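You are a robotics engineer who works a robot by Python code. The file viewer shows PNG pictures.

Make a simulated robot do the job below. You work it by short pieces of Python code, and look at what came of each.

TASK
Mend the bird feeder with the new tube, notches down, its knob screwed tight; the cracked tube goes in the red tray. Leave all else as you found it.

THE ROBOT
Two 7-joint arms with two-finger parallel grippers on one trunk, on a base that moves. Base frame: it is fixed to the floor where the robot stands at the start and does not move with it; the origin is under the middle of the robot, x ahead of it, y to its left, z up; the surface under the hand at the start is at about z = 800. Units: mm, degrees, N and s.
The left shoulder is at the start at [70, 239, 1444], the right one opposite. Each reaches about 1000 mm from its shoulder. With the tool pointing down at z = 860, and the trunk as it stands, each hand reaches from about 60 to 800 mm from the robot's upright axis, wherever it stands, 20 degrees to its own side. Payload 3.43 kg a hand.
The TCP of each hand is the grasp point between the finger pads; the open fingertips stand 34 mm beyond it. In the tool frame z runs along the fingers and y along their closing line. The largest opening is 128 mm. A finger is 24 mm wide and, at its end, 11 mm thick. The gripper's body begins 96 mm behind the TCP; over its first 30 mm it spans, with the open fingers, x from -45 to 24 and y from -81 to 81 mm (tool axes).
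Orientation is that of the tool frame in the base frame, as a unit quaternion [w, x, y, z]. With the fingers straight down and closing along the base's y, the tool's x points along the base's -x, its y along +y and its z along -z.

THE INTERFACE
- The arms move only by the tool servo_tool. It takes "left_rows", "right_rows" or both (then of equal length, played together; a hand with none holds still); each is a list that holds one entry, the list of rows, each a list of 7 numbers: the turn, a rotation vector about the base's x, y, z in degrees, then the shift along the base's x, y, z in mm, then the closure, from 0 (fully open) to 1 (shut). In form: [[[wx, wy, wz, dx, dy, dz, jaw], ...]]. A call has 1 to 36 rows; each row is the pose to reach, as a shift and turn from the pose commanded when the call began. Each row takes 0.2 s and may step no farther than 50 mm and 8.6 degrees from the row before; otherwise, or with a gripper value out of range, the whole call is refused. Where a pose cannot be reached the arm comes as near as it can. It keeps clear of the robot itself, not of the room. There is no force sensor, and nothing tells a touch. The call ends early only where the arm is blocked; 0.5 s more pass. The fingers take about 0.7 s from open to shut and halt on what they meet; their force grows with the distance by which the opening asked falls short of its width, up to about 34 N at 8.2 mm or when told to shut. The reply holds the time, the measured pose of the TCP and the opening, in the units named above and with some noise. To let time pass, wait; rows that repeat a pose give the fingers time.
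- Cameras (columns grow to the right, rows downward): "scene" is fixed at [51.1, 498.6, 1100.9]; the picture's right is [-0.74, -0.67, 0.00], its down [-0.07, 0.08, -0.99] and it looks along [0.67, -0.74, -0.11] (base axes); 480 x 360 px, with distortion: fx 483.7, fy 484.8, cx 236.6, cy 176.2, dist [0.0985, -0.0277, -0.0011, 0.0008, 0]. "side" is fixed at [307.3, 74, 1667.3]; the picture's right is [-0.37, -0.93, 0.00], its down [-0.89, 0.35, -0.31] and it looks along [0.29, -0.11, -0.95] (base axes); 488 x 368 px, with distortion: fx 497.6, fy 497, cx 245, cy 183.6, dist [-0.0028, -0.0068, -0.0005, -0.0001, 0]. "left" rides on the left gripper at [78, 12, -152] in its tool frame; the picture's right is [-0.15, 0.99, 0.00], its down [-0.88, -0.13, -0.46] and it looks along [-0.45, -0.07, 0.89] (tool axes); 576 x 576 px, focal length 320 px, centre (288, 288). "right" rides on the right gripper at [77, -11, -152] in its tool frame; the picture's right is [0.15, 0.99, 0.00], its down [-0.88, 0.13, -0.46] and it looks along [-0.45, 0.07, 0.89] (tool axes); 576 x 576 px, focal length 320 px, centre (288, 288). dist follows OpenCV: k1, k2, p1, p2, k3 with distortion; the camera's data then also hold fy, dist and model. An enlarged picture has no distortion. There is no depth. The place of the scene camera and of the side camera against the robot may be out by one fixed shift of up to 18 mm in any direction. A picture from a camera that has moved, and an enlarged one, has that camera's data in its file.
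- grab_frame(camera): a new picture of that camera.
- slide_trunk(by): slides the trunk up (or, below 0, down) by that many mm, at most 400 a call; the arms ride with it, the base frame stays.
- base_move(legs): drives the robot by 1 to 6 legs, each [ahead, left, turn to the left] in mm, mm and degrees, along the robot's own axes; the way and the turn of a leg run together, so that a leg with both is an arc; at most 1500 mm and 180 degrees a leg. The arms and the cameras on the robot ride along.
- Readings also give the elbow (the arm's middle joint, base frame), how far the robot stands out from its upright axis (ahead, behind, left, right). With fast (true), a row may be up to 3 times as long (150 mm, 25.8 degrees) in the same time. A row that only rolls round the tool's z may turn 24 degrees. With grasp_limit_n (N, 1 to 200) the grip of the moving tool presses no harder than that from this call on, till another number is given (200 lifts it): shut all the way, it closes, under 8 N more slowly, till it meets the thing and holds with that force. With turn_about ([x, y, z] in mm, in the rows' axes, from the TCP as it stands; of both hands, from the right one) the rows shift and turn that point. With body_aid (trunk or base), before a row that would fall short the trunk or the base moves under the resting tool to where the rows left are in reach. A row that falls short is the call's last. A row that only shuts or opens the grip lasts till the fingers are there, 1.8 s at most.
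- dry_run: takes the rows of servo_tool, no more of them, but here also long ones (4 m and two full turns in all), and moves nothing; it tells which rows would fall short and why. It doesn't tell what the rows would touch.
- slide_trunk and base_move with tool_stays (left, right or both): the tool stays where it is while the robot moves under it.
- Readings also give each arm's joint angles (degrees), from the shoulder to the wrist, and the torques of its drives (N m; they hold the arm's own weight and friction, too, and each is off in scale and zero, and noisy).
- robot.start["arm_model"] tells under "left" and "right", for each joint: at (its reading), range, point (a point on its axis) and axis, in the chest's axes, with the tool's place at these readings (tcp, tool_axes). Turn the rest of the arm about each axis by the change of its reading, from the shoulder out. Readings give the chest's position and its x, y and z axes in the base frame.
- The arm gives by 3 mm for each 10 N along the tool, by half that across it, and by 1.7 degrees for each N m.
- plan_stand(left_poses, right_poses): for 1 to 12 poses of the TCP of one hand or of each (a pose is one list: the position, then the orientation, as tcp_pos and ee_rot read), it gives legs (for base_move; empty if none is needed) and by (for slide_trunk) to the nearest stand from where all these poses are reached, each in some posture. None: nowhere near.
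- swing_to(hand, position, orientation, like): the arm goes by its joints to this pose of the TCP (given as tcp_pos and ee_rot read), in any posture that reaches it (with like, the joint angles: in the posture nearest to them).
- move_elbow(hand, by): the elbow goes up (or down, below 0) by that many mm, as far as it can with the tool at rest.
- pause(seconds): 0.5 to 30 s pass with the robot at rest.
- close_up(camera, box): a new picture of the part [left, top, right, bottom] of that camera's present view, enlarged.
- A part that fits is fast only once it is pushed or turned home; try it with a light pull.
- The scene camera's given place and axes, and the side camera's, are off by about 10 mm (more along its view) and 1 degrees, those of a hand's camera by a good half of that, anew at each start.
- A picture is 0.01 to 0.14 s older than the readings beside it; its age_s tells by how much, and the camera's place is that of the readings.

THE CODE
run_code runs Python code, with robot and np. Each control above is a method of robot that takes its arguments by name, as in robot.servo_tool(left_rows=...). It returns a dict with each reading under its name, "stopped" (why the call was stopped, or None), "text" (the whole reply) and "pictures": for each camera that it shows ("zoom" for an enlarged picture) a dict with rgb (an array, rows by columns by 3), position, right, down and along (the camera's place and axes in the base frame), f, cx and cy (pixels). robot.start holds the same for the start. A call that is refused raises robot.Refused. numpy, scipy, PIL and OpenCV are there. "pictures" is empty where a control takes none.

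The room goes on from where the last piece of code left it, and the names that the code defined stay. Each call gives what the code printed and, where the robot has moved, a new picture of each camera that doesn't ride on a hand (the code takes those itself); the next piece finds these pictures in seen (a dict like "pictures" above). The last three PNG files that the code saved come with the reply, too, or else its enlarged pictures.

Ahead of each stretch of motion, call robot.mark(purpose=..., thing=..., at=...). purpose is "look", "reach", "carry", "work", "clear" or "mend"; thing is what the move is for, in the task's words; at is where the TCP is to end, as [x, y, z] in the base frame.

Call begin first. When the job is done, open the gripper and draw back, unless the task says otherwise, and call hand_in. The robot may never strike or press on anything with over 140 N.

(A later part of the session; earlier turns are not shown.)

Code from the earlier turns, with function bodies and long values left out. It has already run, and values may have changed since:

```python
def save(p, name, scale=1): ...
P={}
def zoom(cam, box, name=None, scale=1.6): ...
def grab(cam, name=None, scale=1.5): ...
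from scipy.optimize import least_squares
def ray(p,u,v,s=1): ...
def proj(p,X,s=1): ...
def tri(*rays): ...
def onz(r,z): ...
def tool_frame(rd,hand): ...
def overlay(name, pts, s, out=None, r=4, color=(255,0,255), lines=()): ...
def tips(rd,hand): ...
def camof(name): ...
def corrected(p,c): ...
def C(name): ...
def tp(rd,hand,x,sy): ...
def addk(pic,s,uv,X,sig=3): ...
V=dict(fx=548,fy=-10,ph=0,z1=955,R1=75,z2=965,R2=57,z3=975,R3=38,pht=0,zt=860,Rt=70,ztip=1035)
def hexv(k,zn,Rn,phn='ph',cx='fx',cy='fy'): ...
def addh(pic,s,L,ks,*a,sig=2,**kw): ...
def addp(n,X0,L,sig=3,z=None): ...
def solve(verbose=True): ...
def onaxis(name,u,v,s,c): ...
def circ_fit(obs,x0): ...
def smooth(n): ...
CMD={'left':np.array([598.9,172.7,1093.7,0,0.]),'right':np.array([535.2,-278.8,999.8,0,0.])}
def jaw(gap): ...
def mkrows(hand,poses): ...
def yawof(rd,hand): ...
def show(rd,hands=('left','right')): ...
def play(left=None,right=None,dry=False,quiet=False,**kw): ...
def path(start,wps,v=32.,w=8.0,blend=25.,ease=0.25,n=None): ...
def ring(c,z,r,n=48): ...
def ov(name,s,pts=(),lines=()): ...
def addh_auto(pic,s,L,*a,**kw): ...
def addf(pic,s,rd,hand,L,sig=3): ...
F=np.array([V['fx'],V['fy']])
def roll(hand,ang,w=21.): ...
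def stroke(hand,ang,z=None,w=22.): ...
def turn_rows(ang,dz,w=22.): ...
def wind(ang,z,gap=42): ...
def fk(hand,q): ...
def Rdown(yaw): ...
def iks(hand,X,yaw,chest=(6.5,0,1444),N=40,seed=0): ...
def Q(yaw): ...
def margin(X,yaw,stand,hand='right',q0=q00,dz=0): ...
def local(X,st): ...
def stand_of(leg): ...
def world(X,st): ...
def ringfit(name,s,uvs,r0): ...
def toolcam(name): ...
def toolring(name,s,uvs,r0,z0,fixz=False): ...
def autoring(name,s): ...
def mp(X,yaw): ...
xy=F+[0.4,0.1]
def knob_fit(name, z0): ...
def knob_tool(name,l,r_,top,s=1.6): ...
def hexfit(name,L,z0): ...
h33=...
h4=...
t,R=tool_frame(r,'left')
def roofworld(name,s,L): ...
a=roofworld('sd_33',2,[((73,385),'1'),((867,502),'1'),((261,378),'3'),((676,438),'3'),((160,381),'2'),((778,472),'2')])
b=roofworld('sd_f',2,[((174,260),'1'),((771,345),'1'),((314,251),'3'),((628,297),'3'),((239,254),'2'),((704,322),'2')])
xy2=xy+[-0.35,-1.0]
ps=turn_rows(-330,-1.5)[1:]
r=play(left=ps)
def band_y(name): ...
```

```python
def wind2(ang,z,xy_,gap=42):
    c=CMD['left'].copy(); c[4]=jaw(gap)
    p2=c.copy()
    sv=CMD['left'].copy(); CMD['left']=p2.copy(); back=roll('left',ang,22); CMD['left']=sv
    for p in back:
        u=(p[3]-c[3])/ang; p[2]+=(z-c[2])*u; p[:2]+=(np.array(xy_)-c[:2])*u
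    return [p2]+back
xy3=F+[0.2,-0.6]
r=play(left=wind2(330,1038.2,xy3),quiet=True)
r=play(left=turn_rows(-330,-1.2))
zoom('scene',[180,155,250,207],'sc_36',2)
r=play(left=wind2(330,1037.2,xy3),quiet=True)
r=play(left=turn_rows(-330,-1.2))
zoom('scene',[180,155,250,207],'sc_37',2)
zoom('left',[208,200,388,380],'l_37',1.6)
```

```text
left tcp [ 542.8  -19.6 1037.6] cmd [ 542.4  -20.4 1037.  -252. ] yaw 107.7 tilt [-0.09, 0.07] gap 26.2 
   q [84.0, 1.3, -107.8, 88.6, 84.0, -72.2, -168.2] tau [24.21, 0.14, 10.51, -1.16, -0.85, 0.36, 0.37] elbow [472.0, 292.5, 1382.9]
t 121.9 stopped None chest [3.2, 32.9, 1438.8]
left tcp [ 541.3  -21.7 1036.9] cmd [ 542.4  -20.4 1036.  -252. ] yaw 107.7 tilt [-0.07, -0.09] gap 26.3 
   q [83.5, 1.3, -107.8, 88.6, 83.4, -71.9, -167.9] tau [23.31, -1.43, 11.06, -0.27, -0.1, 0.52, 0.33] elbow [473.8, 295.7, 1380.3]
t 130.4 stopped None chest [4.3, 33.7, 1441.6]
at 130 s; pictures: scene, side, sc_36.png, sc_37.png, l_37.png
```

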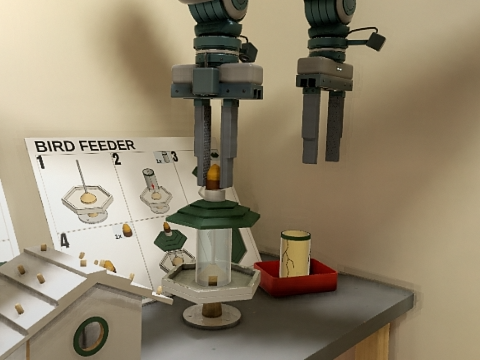

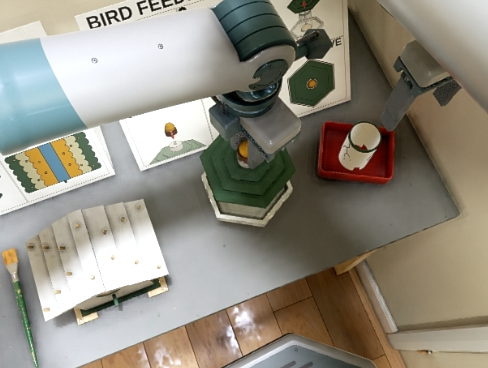

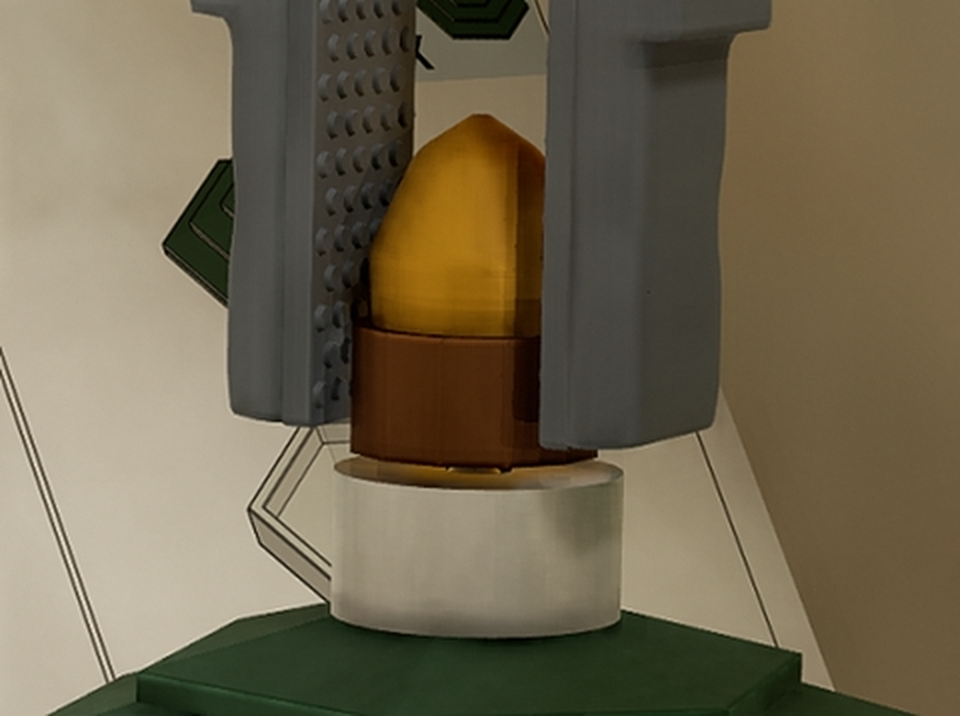

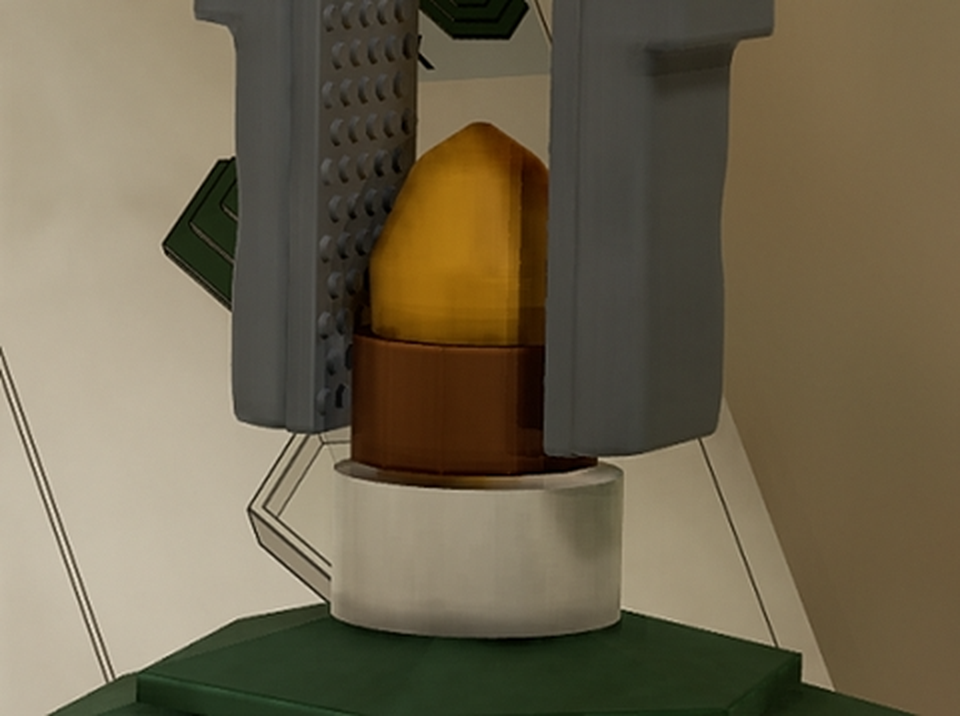

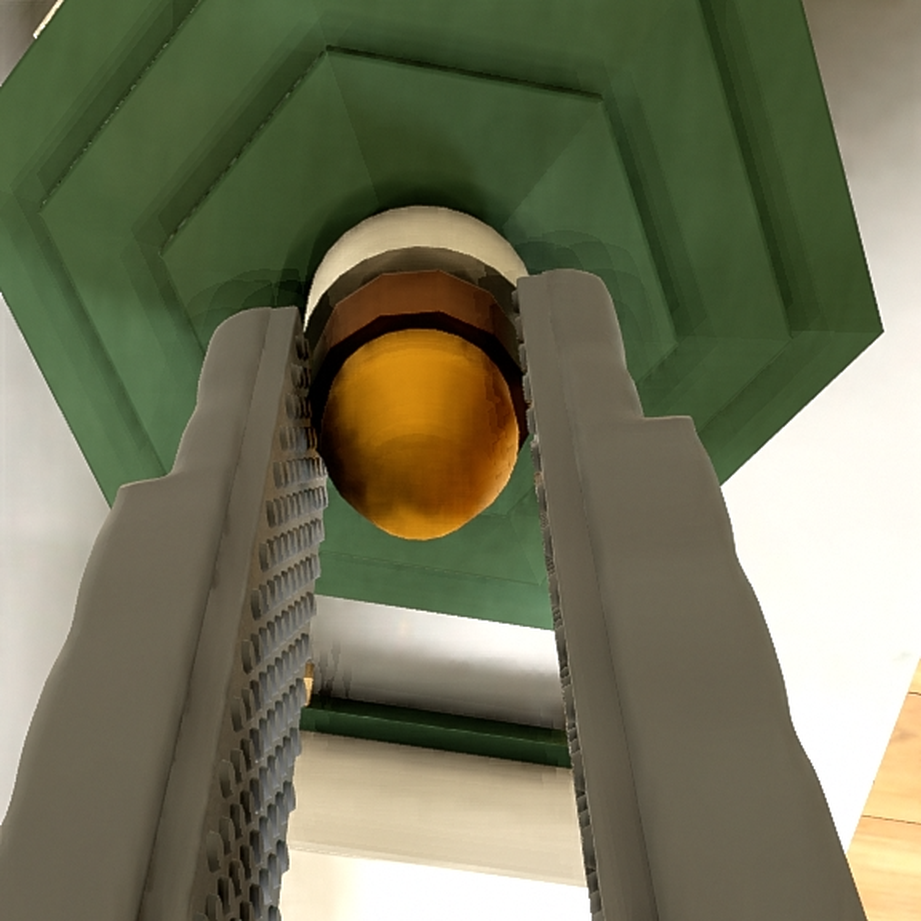

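```python
r=play(left=wind2(330,1036.4,xy3),quiet=True)
r=play(left=turn_rows(-330,-1.1))
zoom('scene',[180,155,250,207],'sc_38',2)
```

```text
left tcp [ 542.5  -19.5 1036. ] cmd [ 542.4  -20.4 1035.3 -252. ] yaw 107.7 tilt [-0.05, 0.32] gap 26.3 
   q [84.2, 1.1, -108.2, 88.5, 84.3, -71.9, -167.9] tau [22.04, -1.42, 9.33, -0.03, 0.23, 0.51, 0.27] elbow [472.7, 293.4, 1383.2]
t 138.9 stopped None chest [4.2, 33.5, 1437.4]
at 139 s; pictures: scene, side, sc_38.png
```

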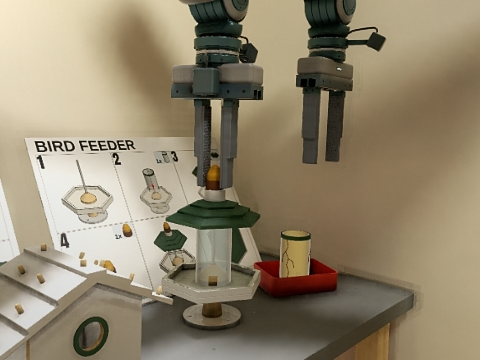

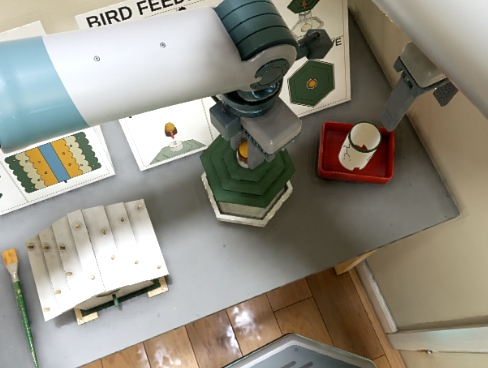

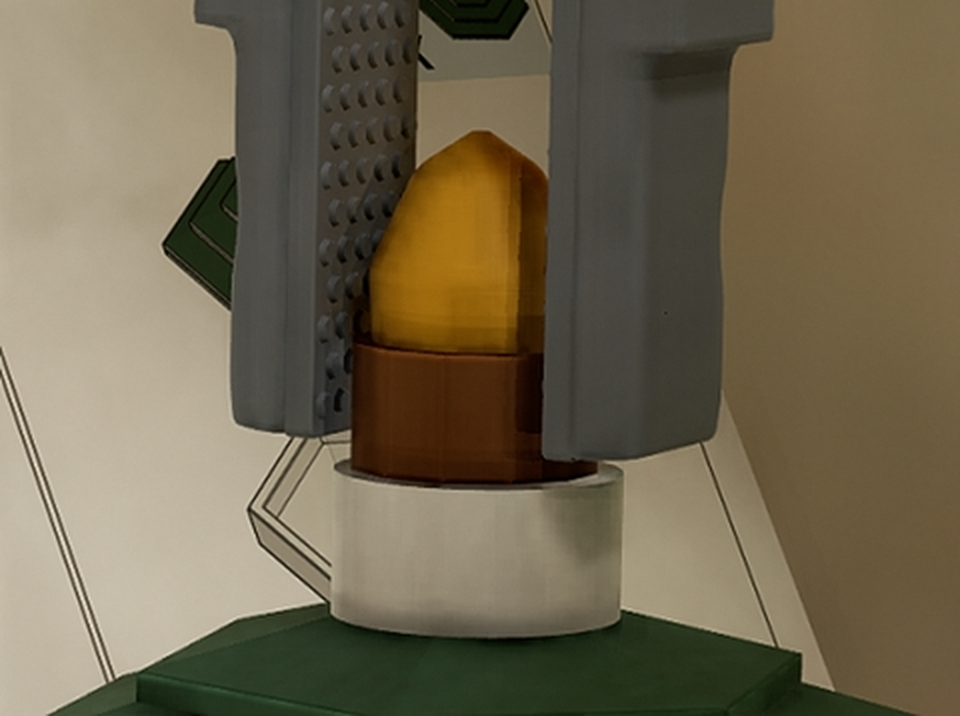

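```python
r=play(left=wind2(210,1035.6,xy3),quiet=True)
r=play(left=turn_rows(-96,-0.3))
log=[]
for i in range(7):
    t7=r['left_joint torques'][6]; log.append((CMD['left'][3],yawof(r,'left'),t7,r['left_finger_gap']))
    if t7<0.3-0.22 or r['stopped']: break
    c=CMD['left'].copy(); r=play(left=[c+[0,0,0,-7,0],c+[0,0,0,-14,0]],quiet=True)
print(np.round(np.array(log),2).tolist()); show(r,['left'])
zoom('scene',[180,155,250,207],'sc_39',2)
zoom('left',[208,200,388,380],'l_39',1.6)
```

```text
left tcp [ 542.   -20.2 1036.8] cmd [ 542.4  -20.4 1035.3 -138. ] yaw -138.2 tilt [-0.32, -0.12] gap 26.1 
   q [80.7, 2.2, -103.9, 88.4, 80.8, -75.5, -54.7] tau [24.38, -0.6, 9.64, -1.06, -0.74, 0.13, 0.26] elbow [468.8, 299.9, 1361.2]
t 144.6 stopped None chest [3.9, 33.4, 1440.2]
[[-138.0, -138.16, 0.26, 26.1], [-152.0, -152.09, 0.28, 26.1], [-166.0, -165.98, 0.18, 26.1], [-180.0, -179.89, 0.11, 26.1], [-194.0, 166.56, -0.1, 26.5]]
left tcp [ 542.3  -20.  1036.7] cmd [ 542.4  -20.4 1035.3 -194. ] yaw 166.6 tilt [-0.21, 0.14] gap 26.5 
   q [82.4, 1.6, -106.2, 88.4, 82.5, -73.5, -109.5] tau [23.98, -2.66, 10.29, -0.06, -0.29, 0.49, -0.1] elbow [469.5, 297.4, 1372.0]
t 148.4 stopped None chest [4.2, 32.8, 1440.1]
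at 148 s; pictures: scene, side, sc_39.png, l_39.png
```

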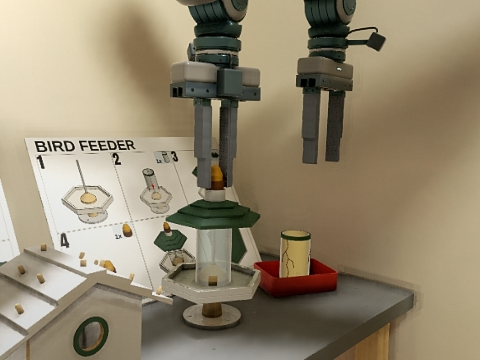

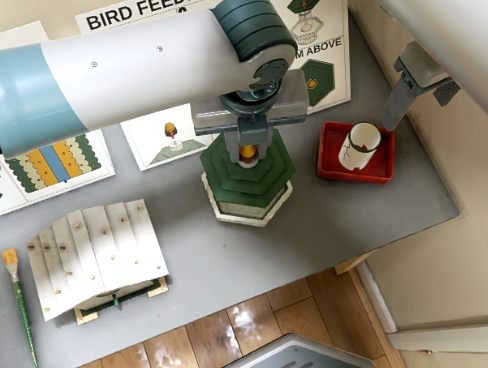

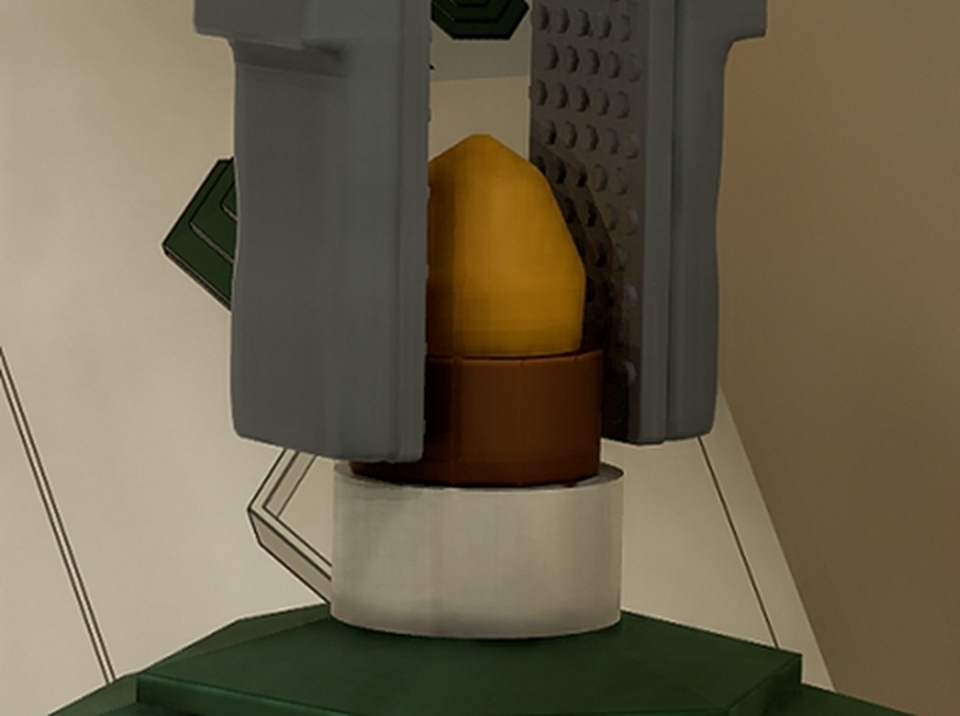

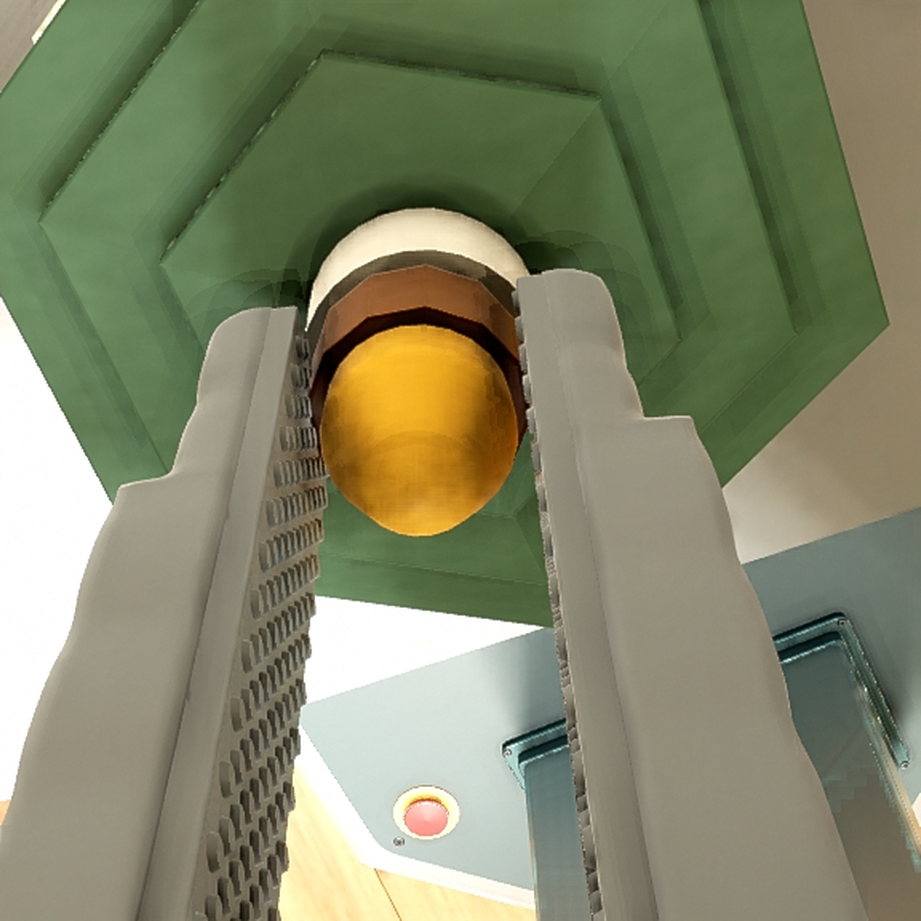

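```python
c=CMD['left'].copy()
r=play(left=[c+[0,0,0.8,-6,0],c+[0,0,2.2,-12,0],c+[0,0,3.2,-12,0]])
zoom('scene',[180,155,250,207],'sc_40',2)
zoom('left',[208,200,388,380],'l_40',1.6)
```

```text
left tcp [ 542.4  -20.1 1037. ] cmd [ 542.4  -20.4 1038.5 -206. ] yaw 154.2 tilt [-0.28, 0.3] gap 26.6 
   q [82.6, 1.5, -106.5, 88.3, 82.8, -73.5, -121.8] tau [25.89, -2.09, 12.48, 0.15, -0.19, 0.55, 0.1] elbow [470.3, 296.2, 1375.4]
t 149.3 stopped None chest [5.8, 34.5, 1440.6]
at 149 s; pictures: scene, side, sc_40.png, l_40.png
```

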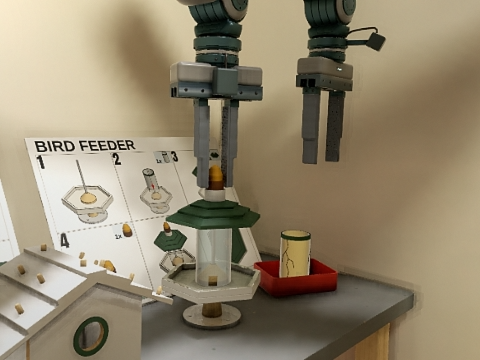

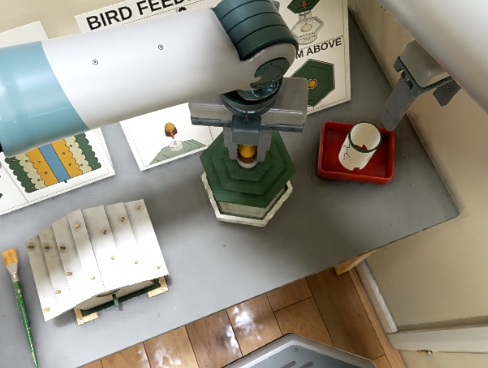

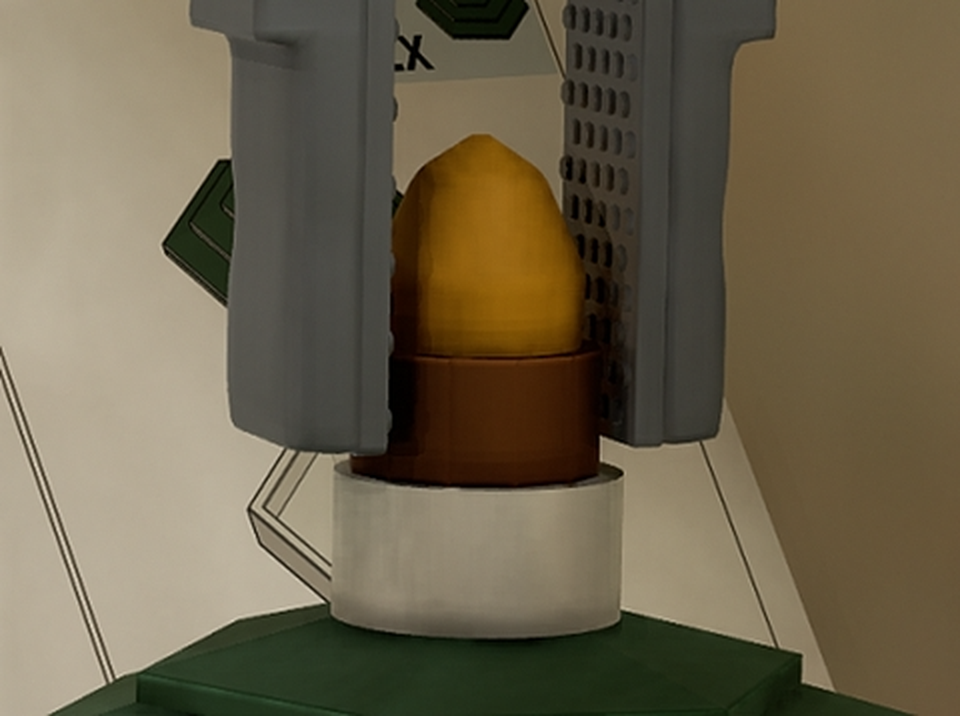

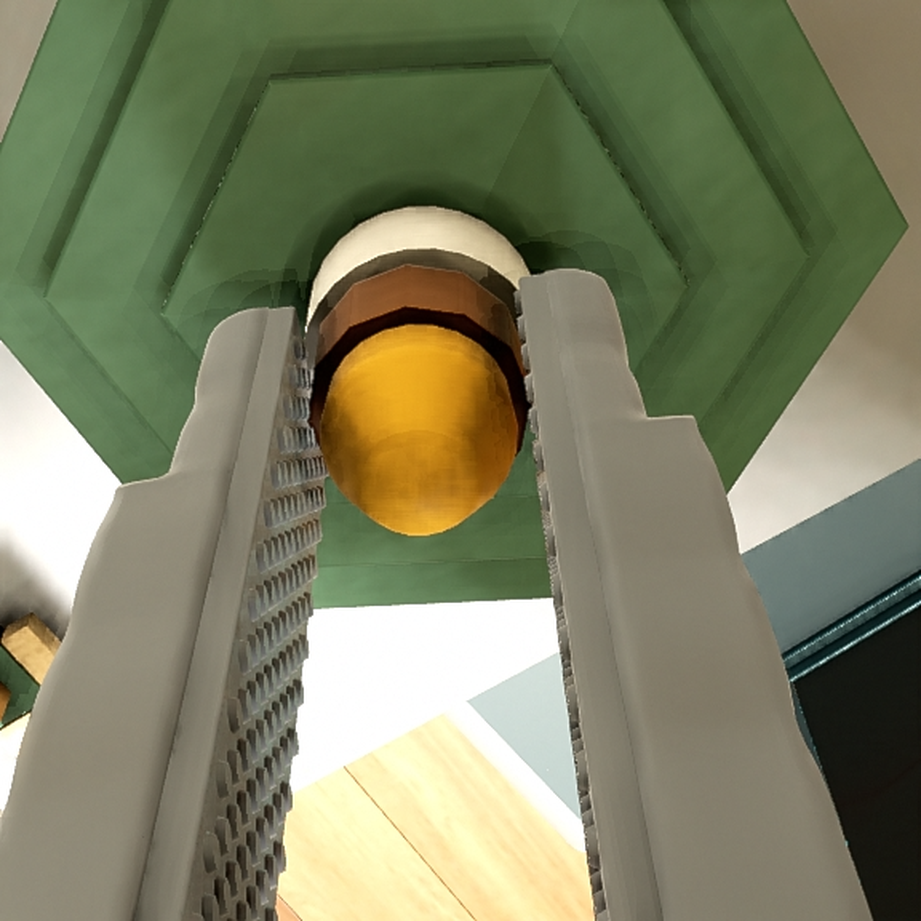

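```python
robot.mark(purpose='clear',thing='knob',at=[530,140,1130])
c=CMD['left'].copy(); c[2]=1037; c[4]=jaw(56)
pl=[c]+path(c,[[c[0],c[1],1110,-206,jaw(90)],[530,140,1135,-170,0]],v=30,blend=30)
pr=[np.array([*CMD['right'][:4],CMD['right'][4]]) for _ in pl]
play(left=pl,dry=True)
r=play(left=pl)
zoom('scene',[150,150,360,340],'sc_41',2)
zoom('side',[170,90,420,260],'sd_41',2)
zoom('scene',[180,155,250,207],'sc_41b',2)
```

```text
dry: every row is in reach
left tcp [ 528.7  140.3 1135.3] cmd [ 530.  140. 1135. -170.] yaw -170.5 tilt [-0.1, -0.12] gap 126.0 
   q [91.8, 24.0, -103.3, 109.3, 87.2, -77.5, -90.1] tau [22.25, -0.31, 10.3, -0.72, -0.32, 0.36, 0.39] elbow [439.3, 458.8, 1445.6]
t 152.7 stopped None chest [4.5, 34.3, 1442.5]
at 153 s; pictures: scene, side, sc_41.png, sd_41.png, sc_41b.png
```

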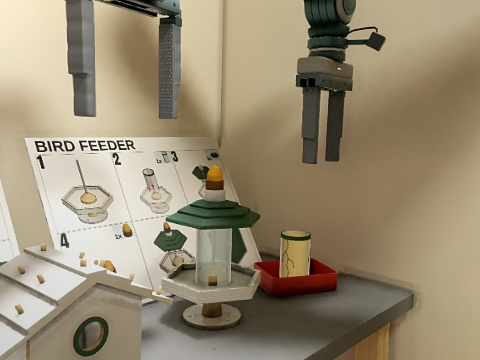

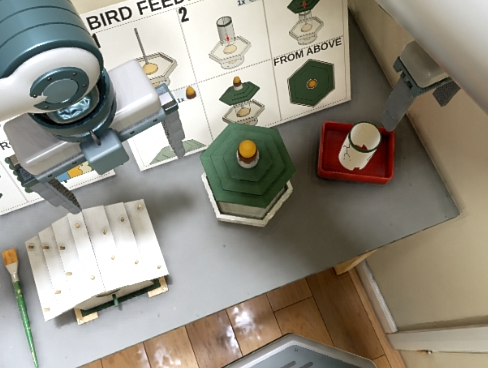

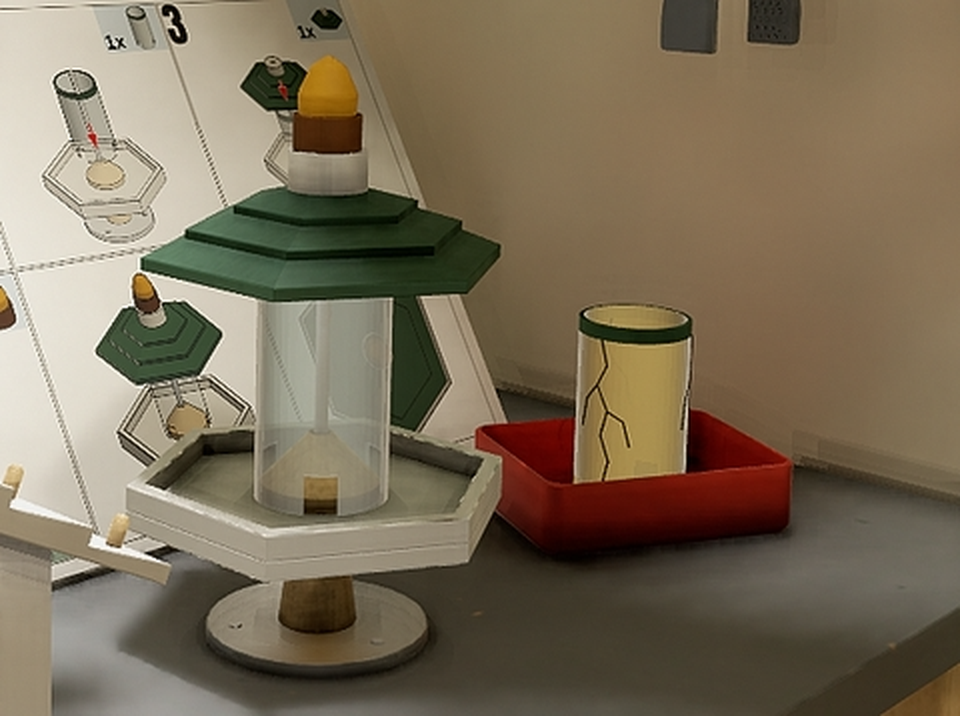

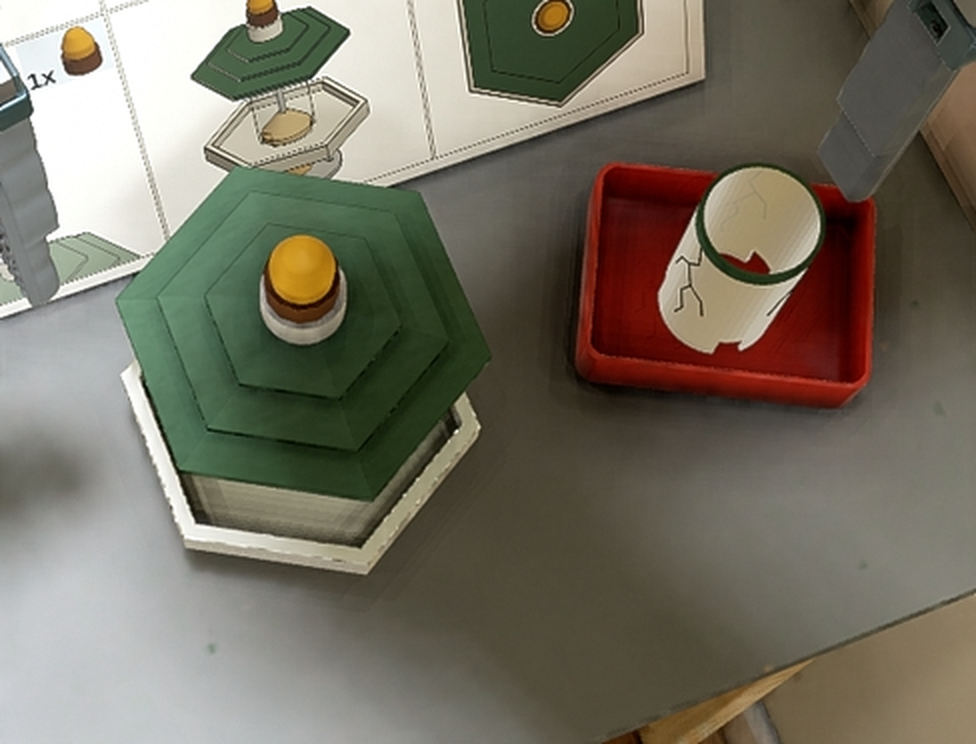

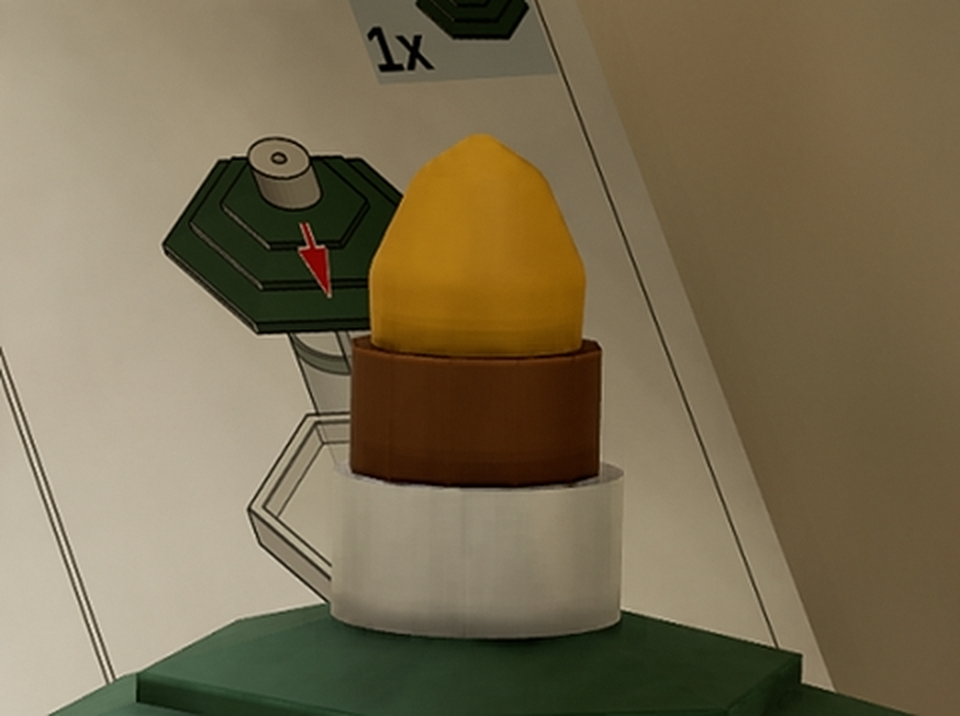

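```python
print('tip at start',onaxis('sc_top',480,86,2,F),'tip now',onaxis('sc_41b',481,134,2,F))
print('collar top at start',onaxis('sc_top',571,307,2,F),'now',onaxis('sc_41b',624,473,2,F))
print(r['left_finger_gap'],r['right_finger_gap'],r['right_tcp_pos'])
```

```text
tip at start (-0.0, 1035.8) tip now (0.1, 1035.7)
collar top at start (15.9, 999.0) now (16.5, 998.7)
126.0 76.2 [506.1, -256.9, 1063.6]
at 153 s; pictures: none, as the robot has not moved
```

Request:
hand_in()

```text
Handed in.
```

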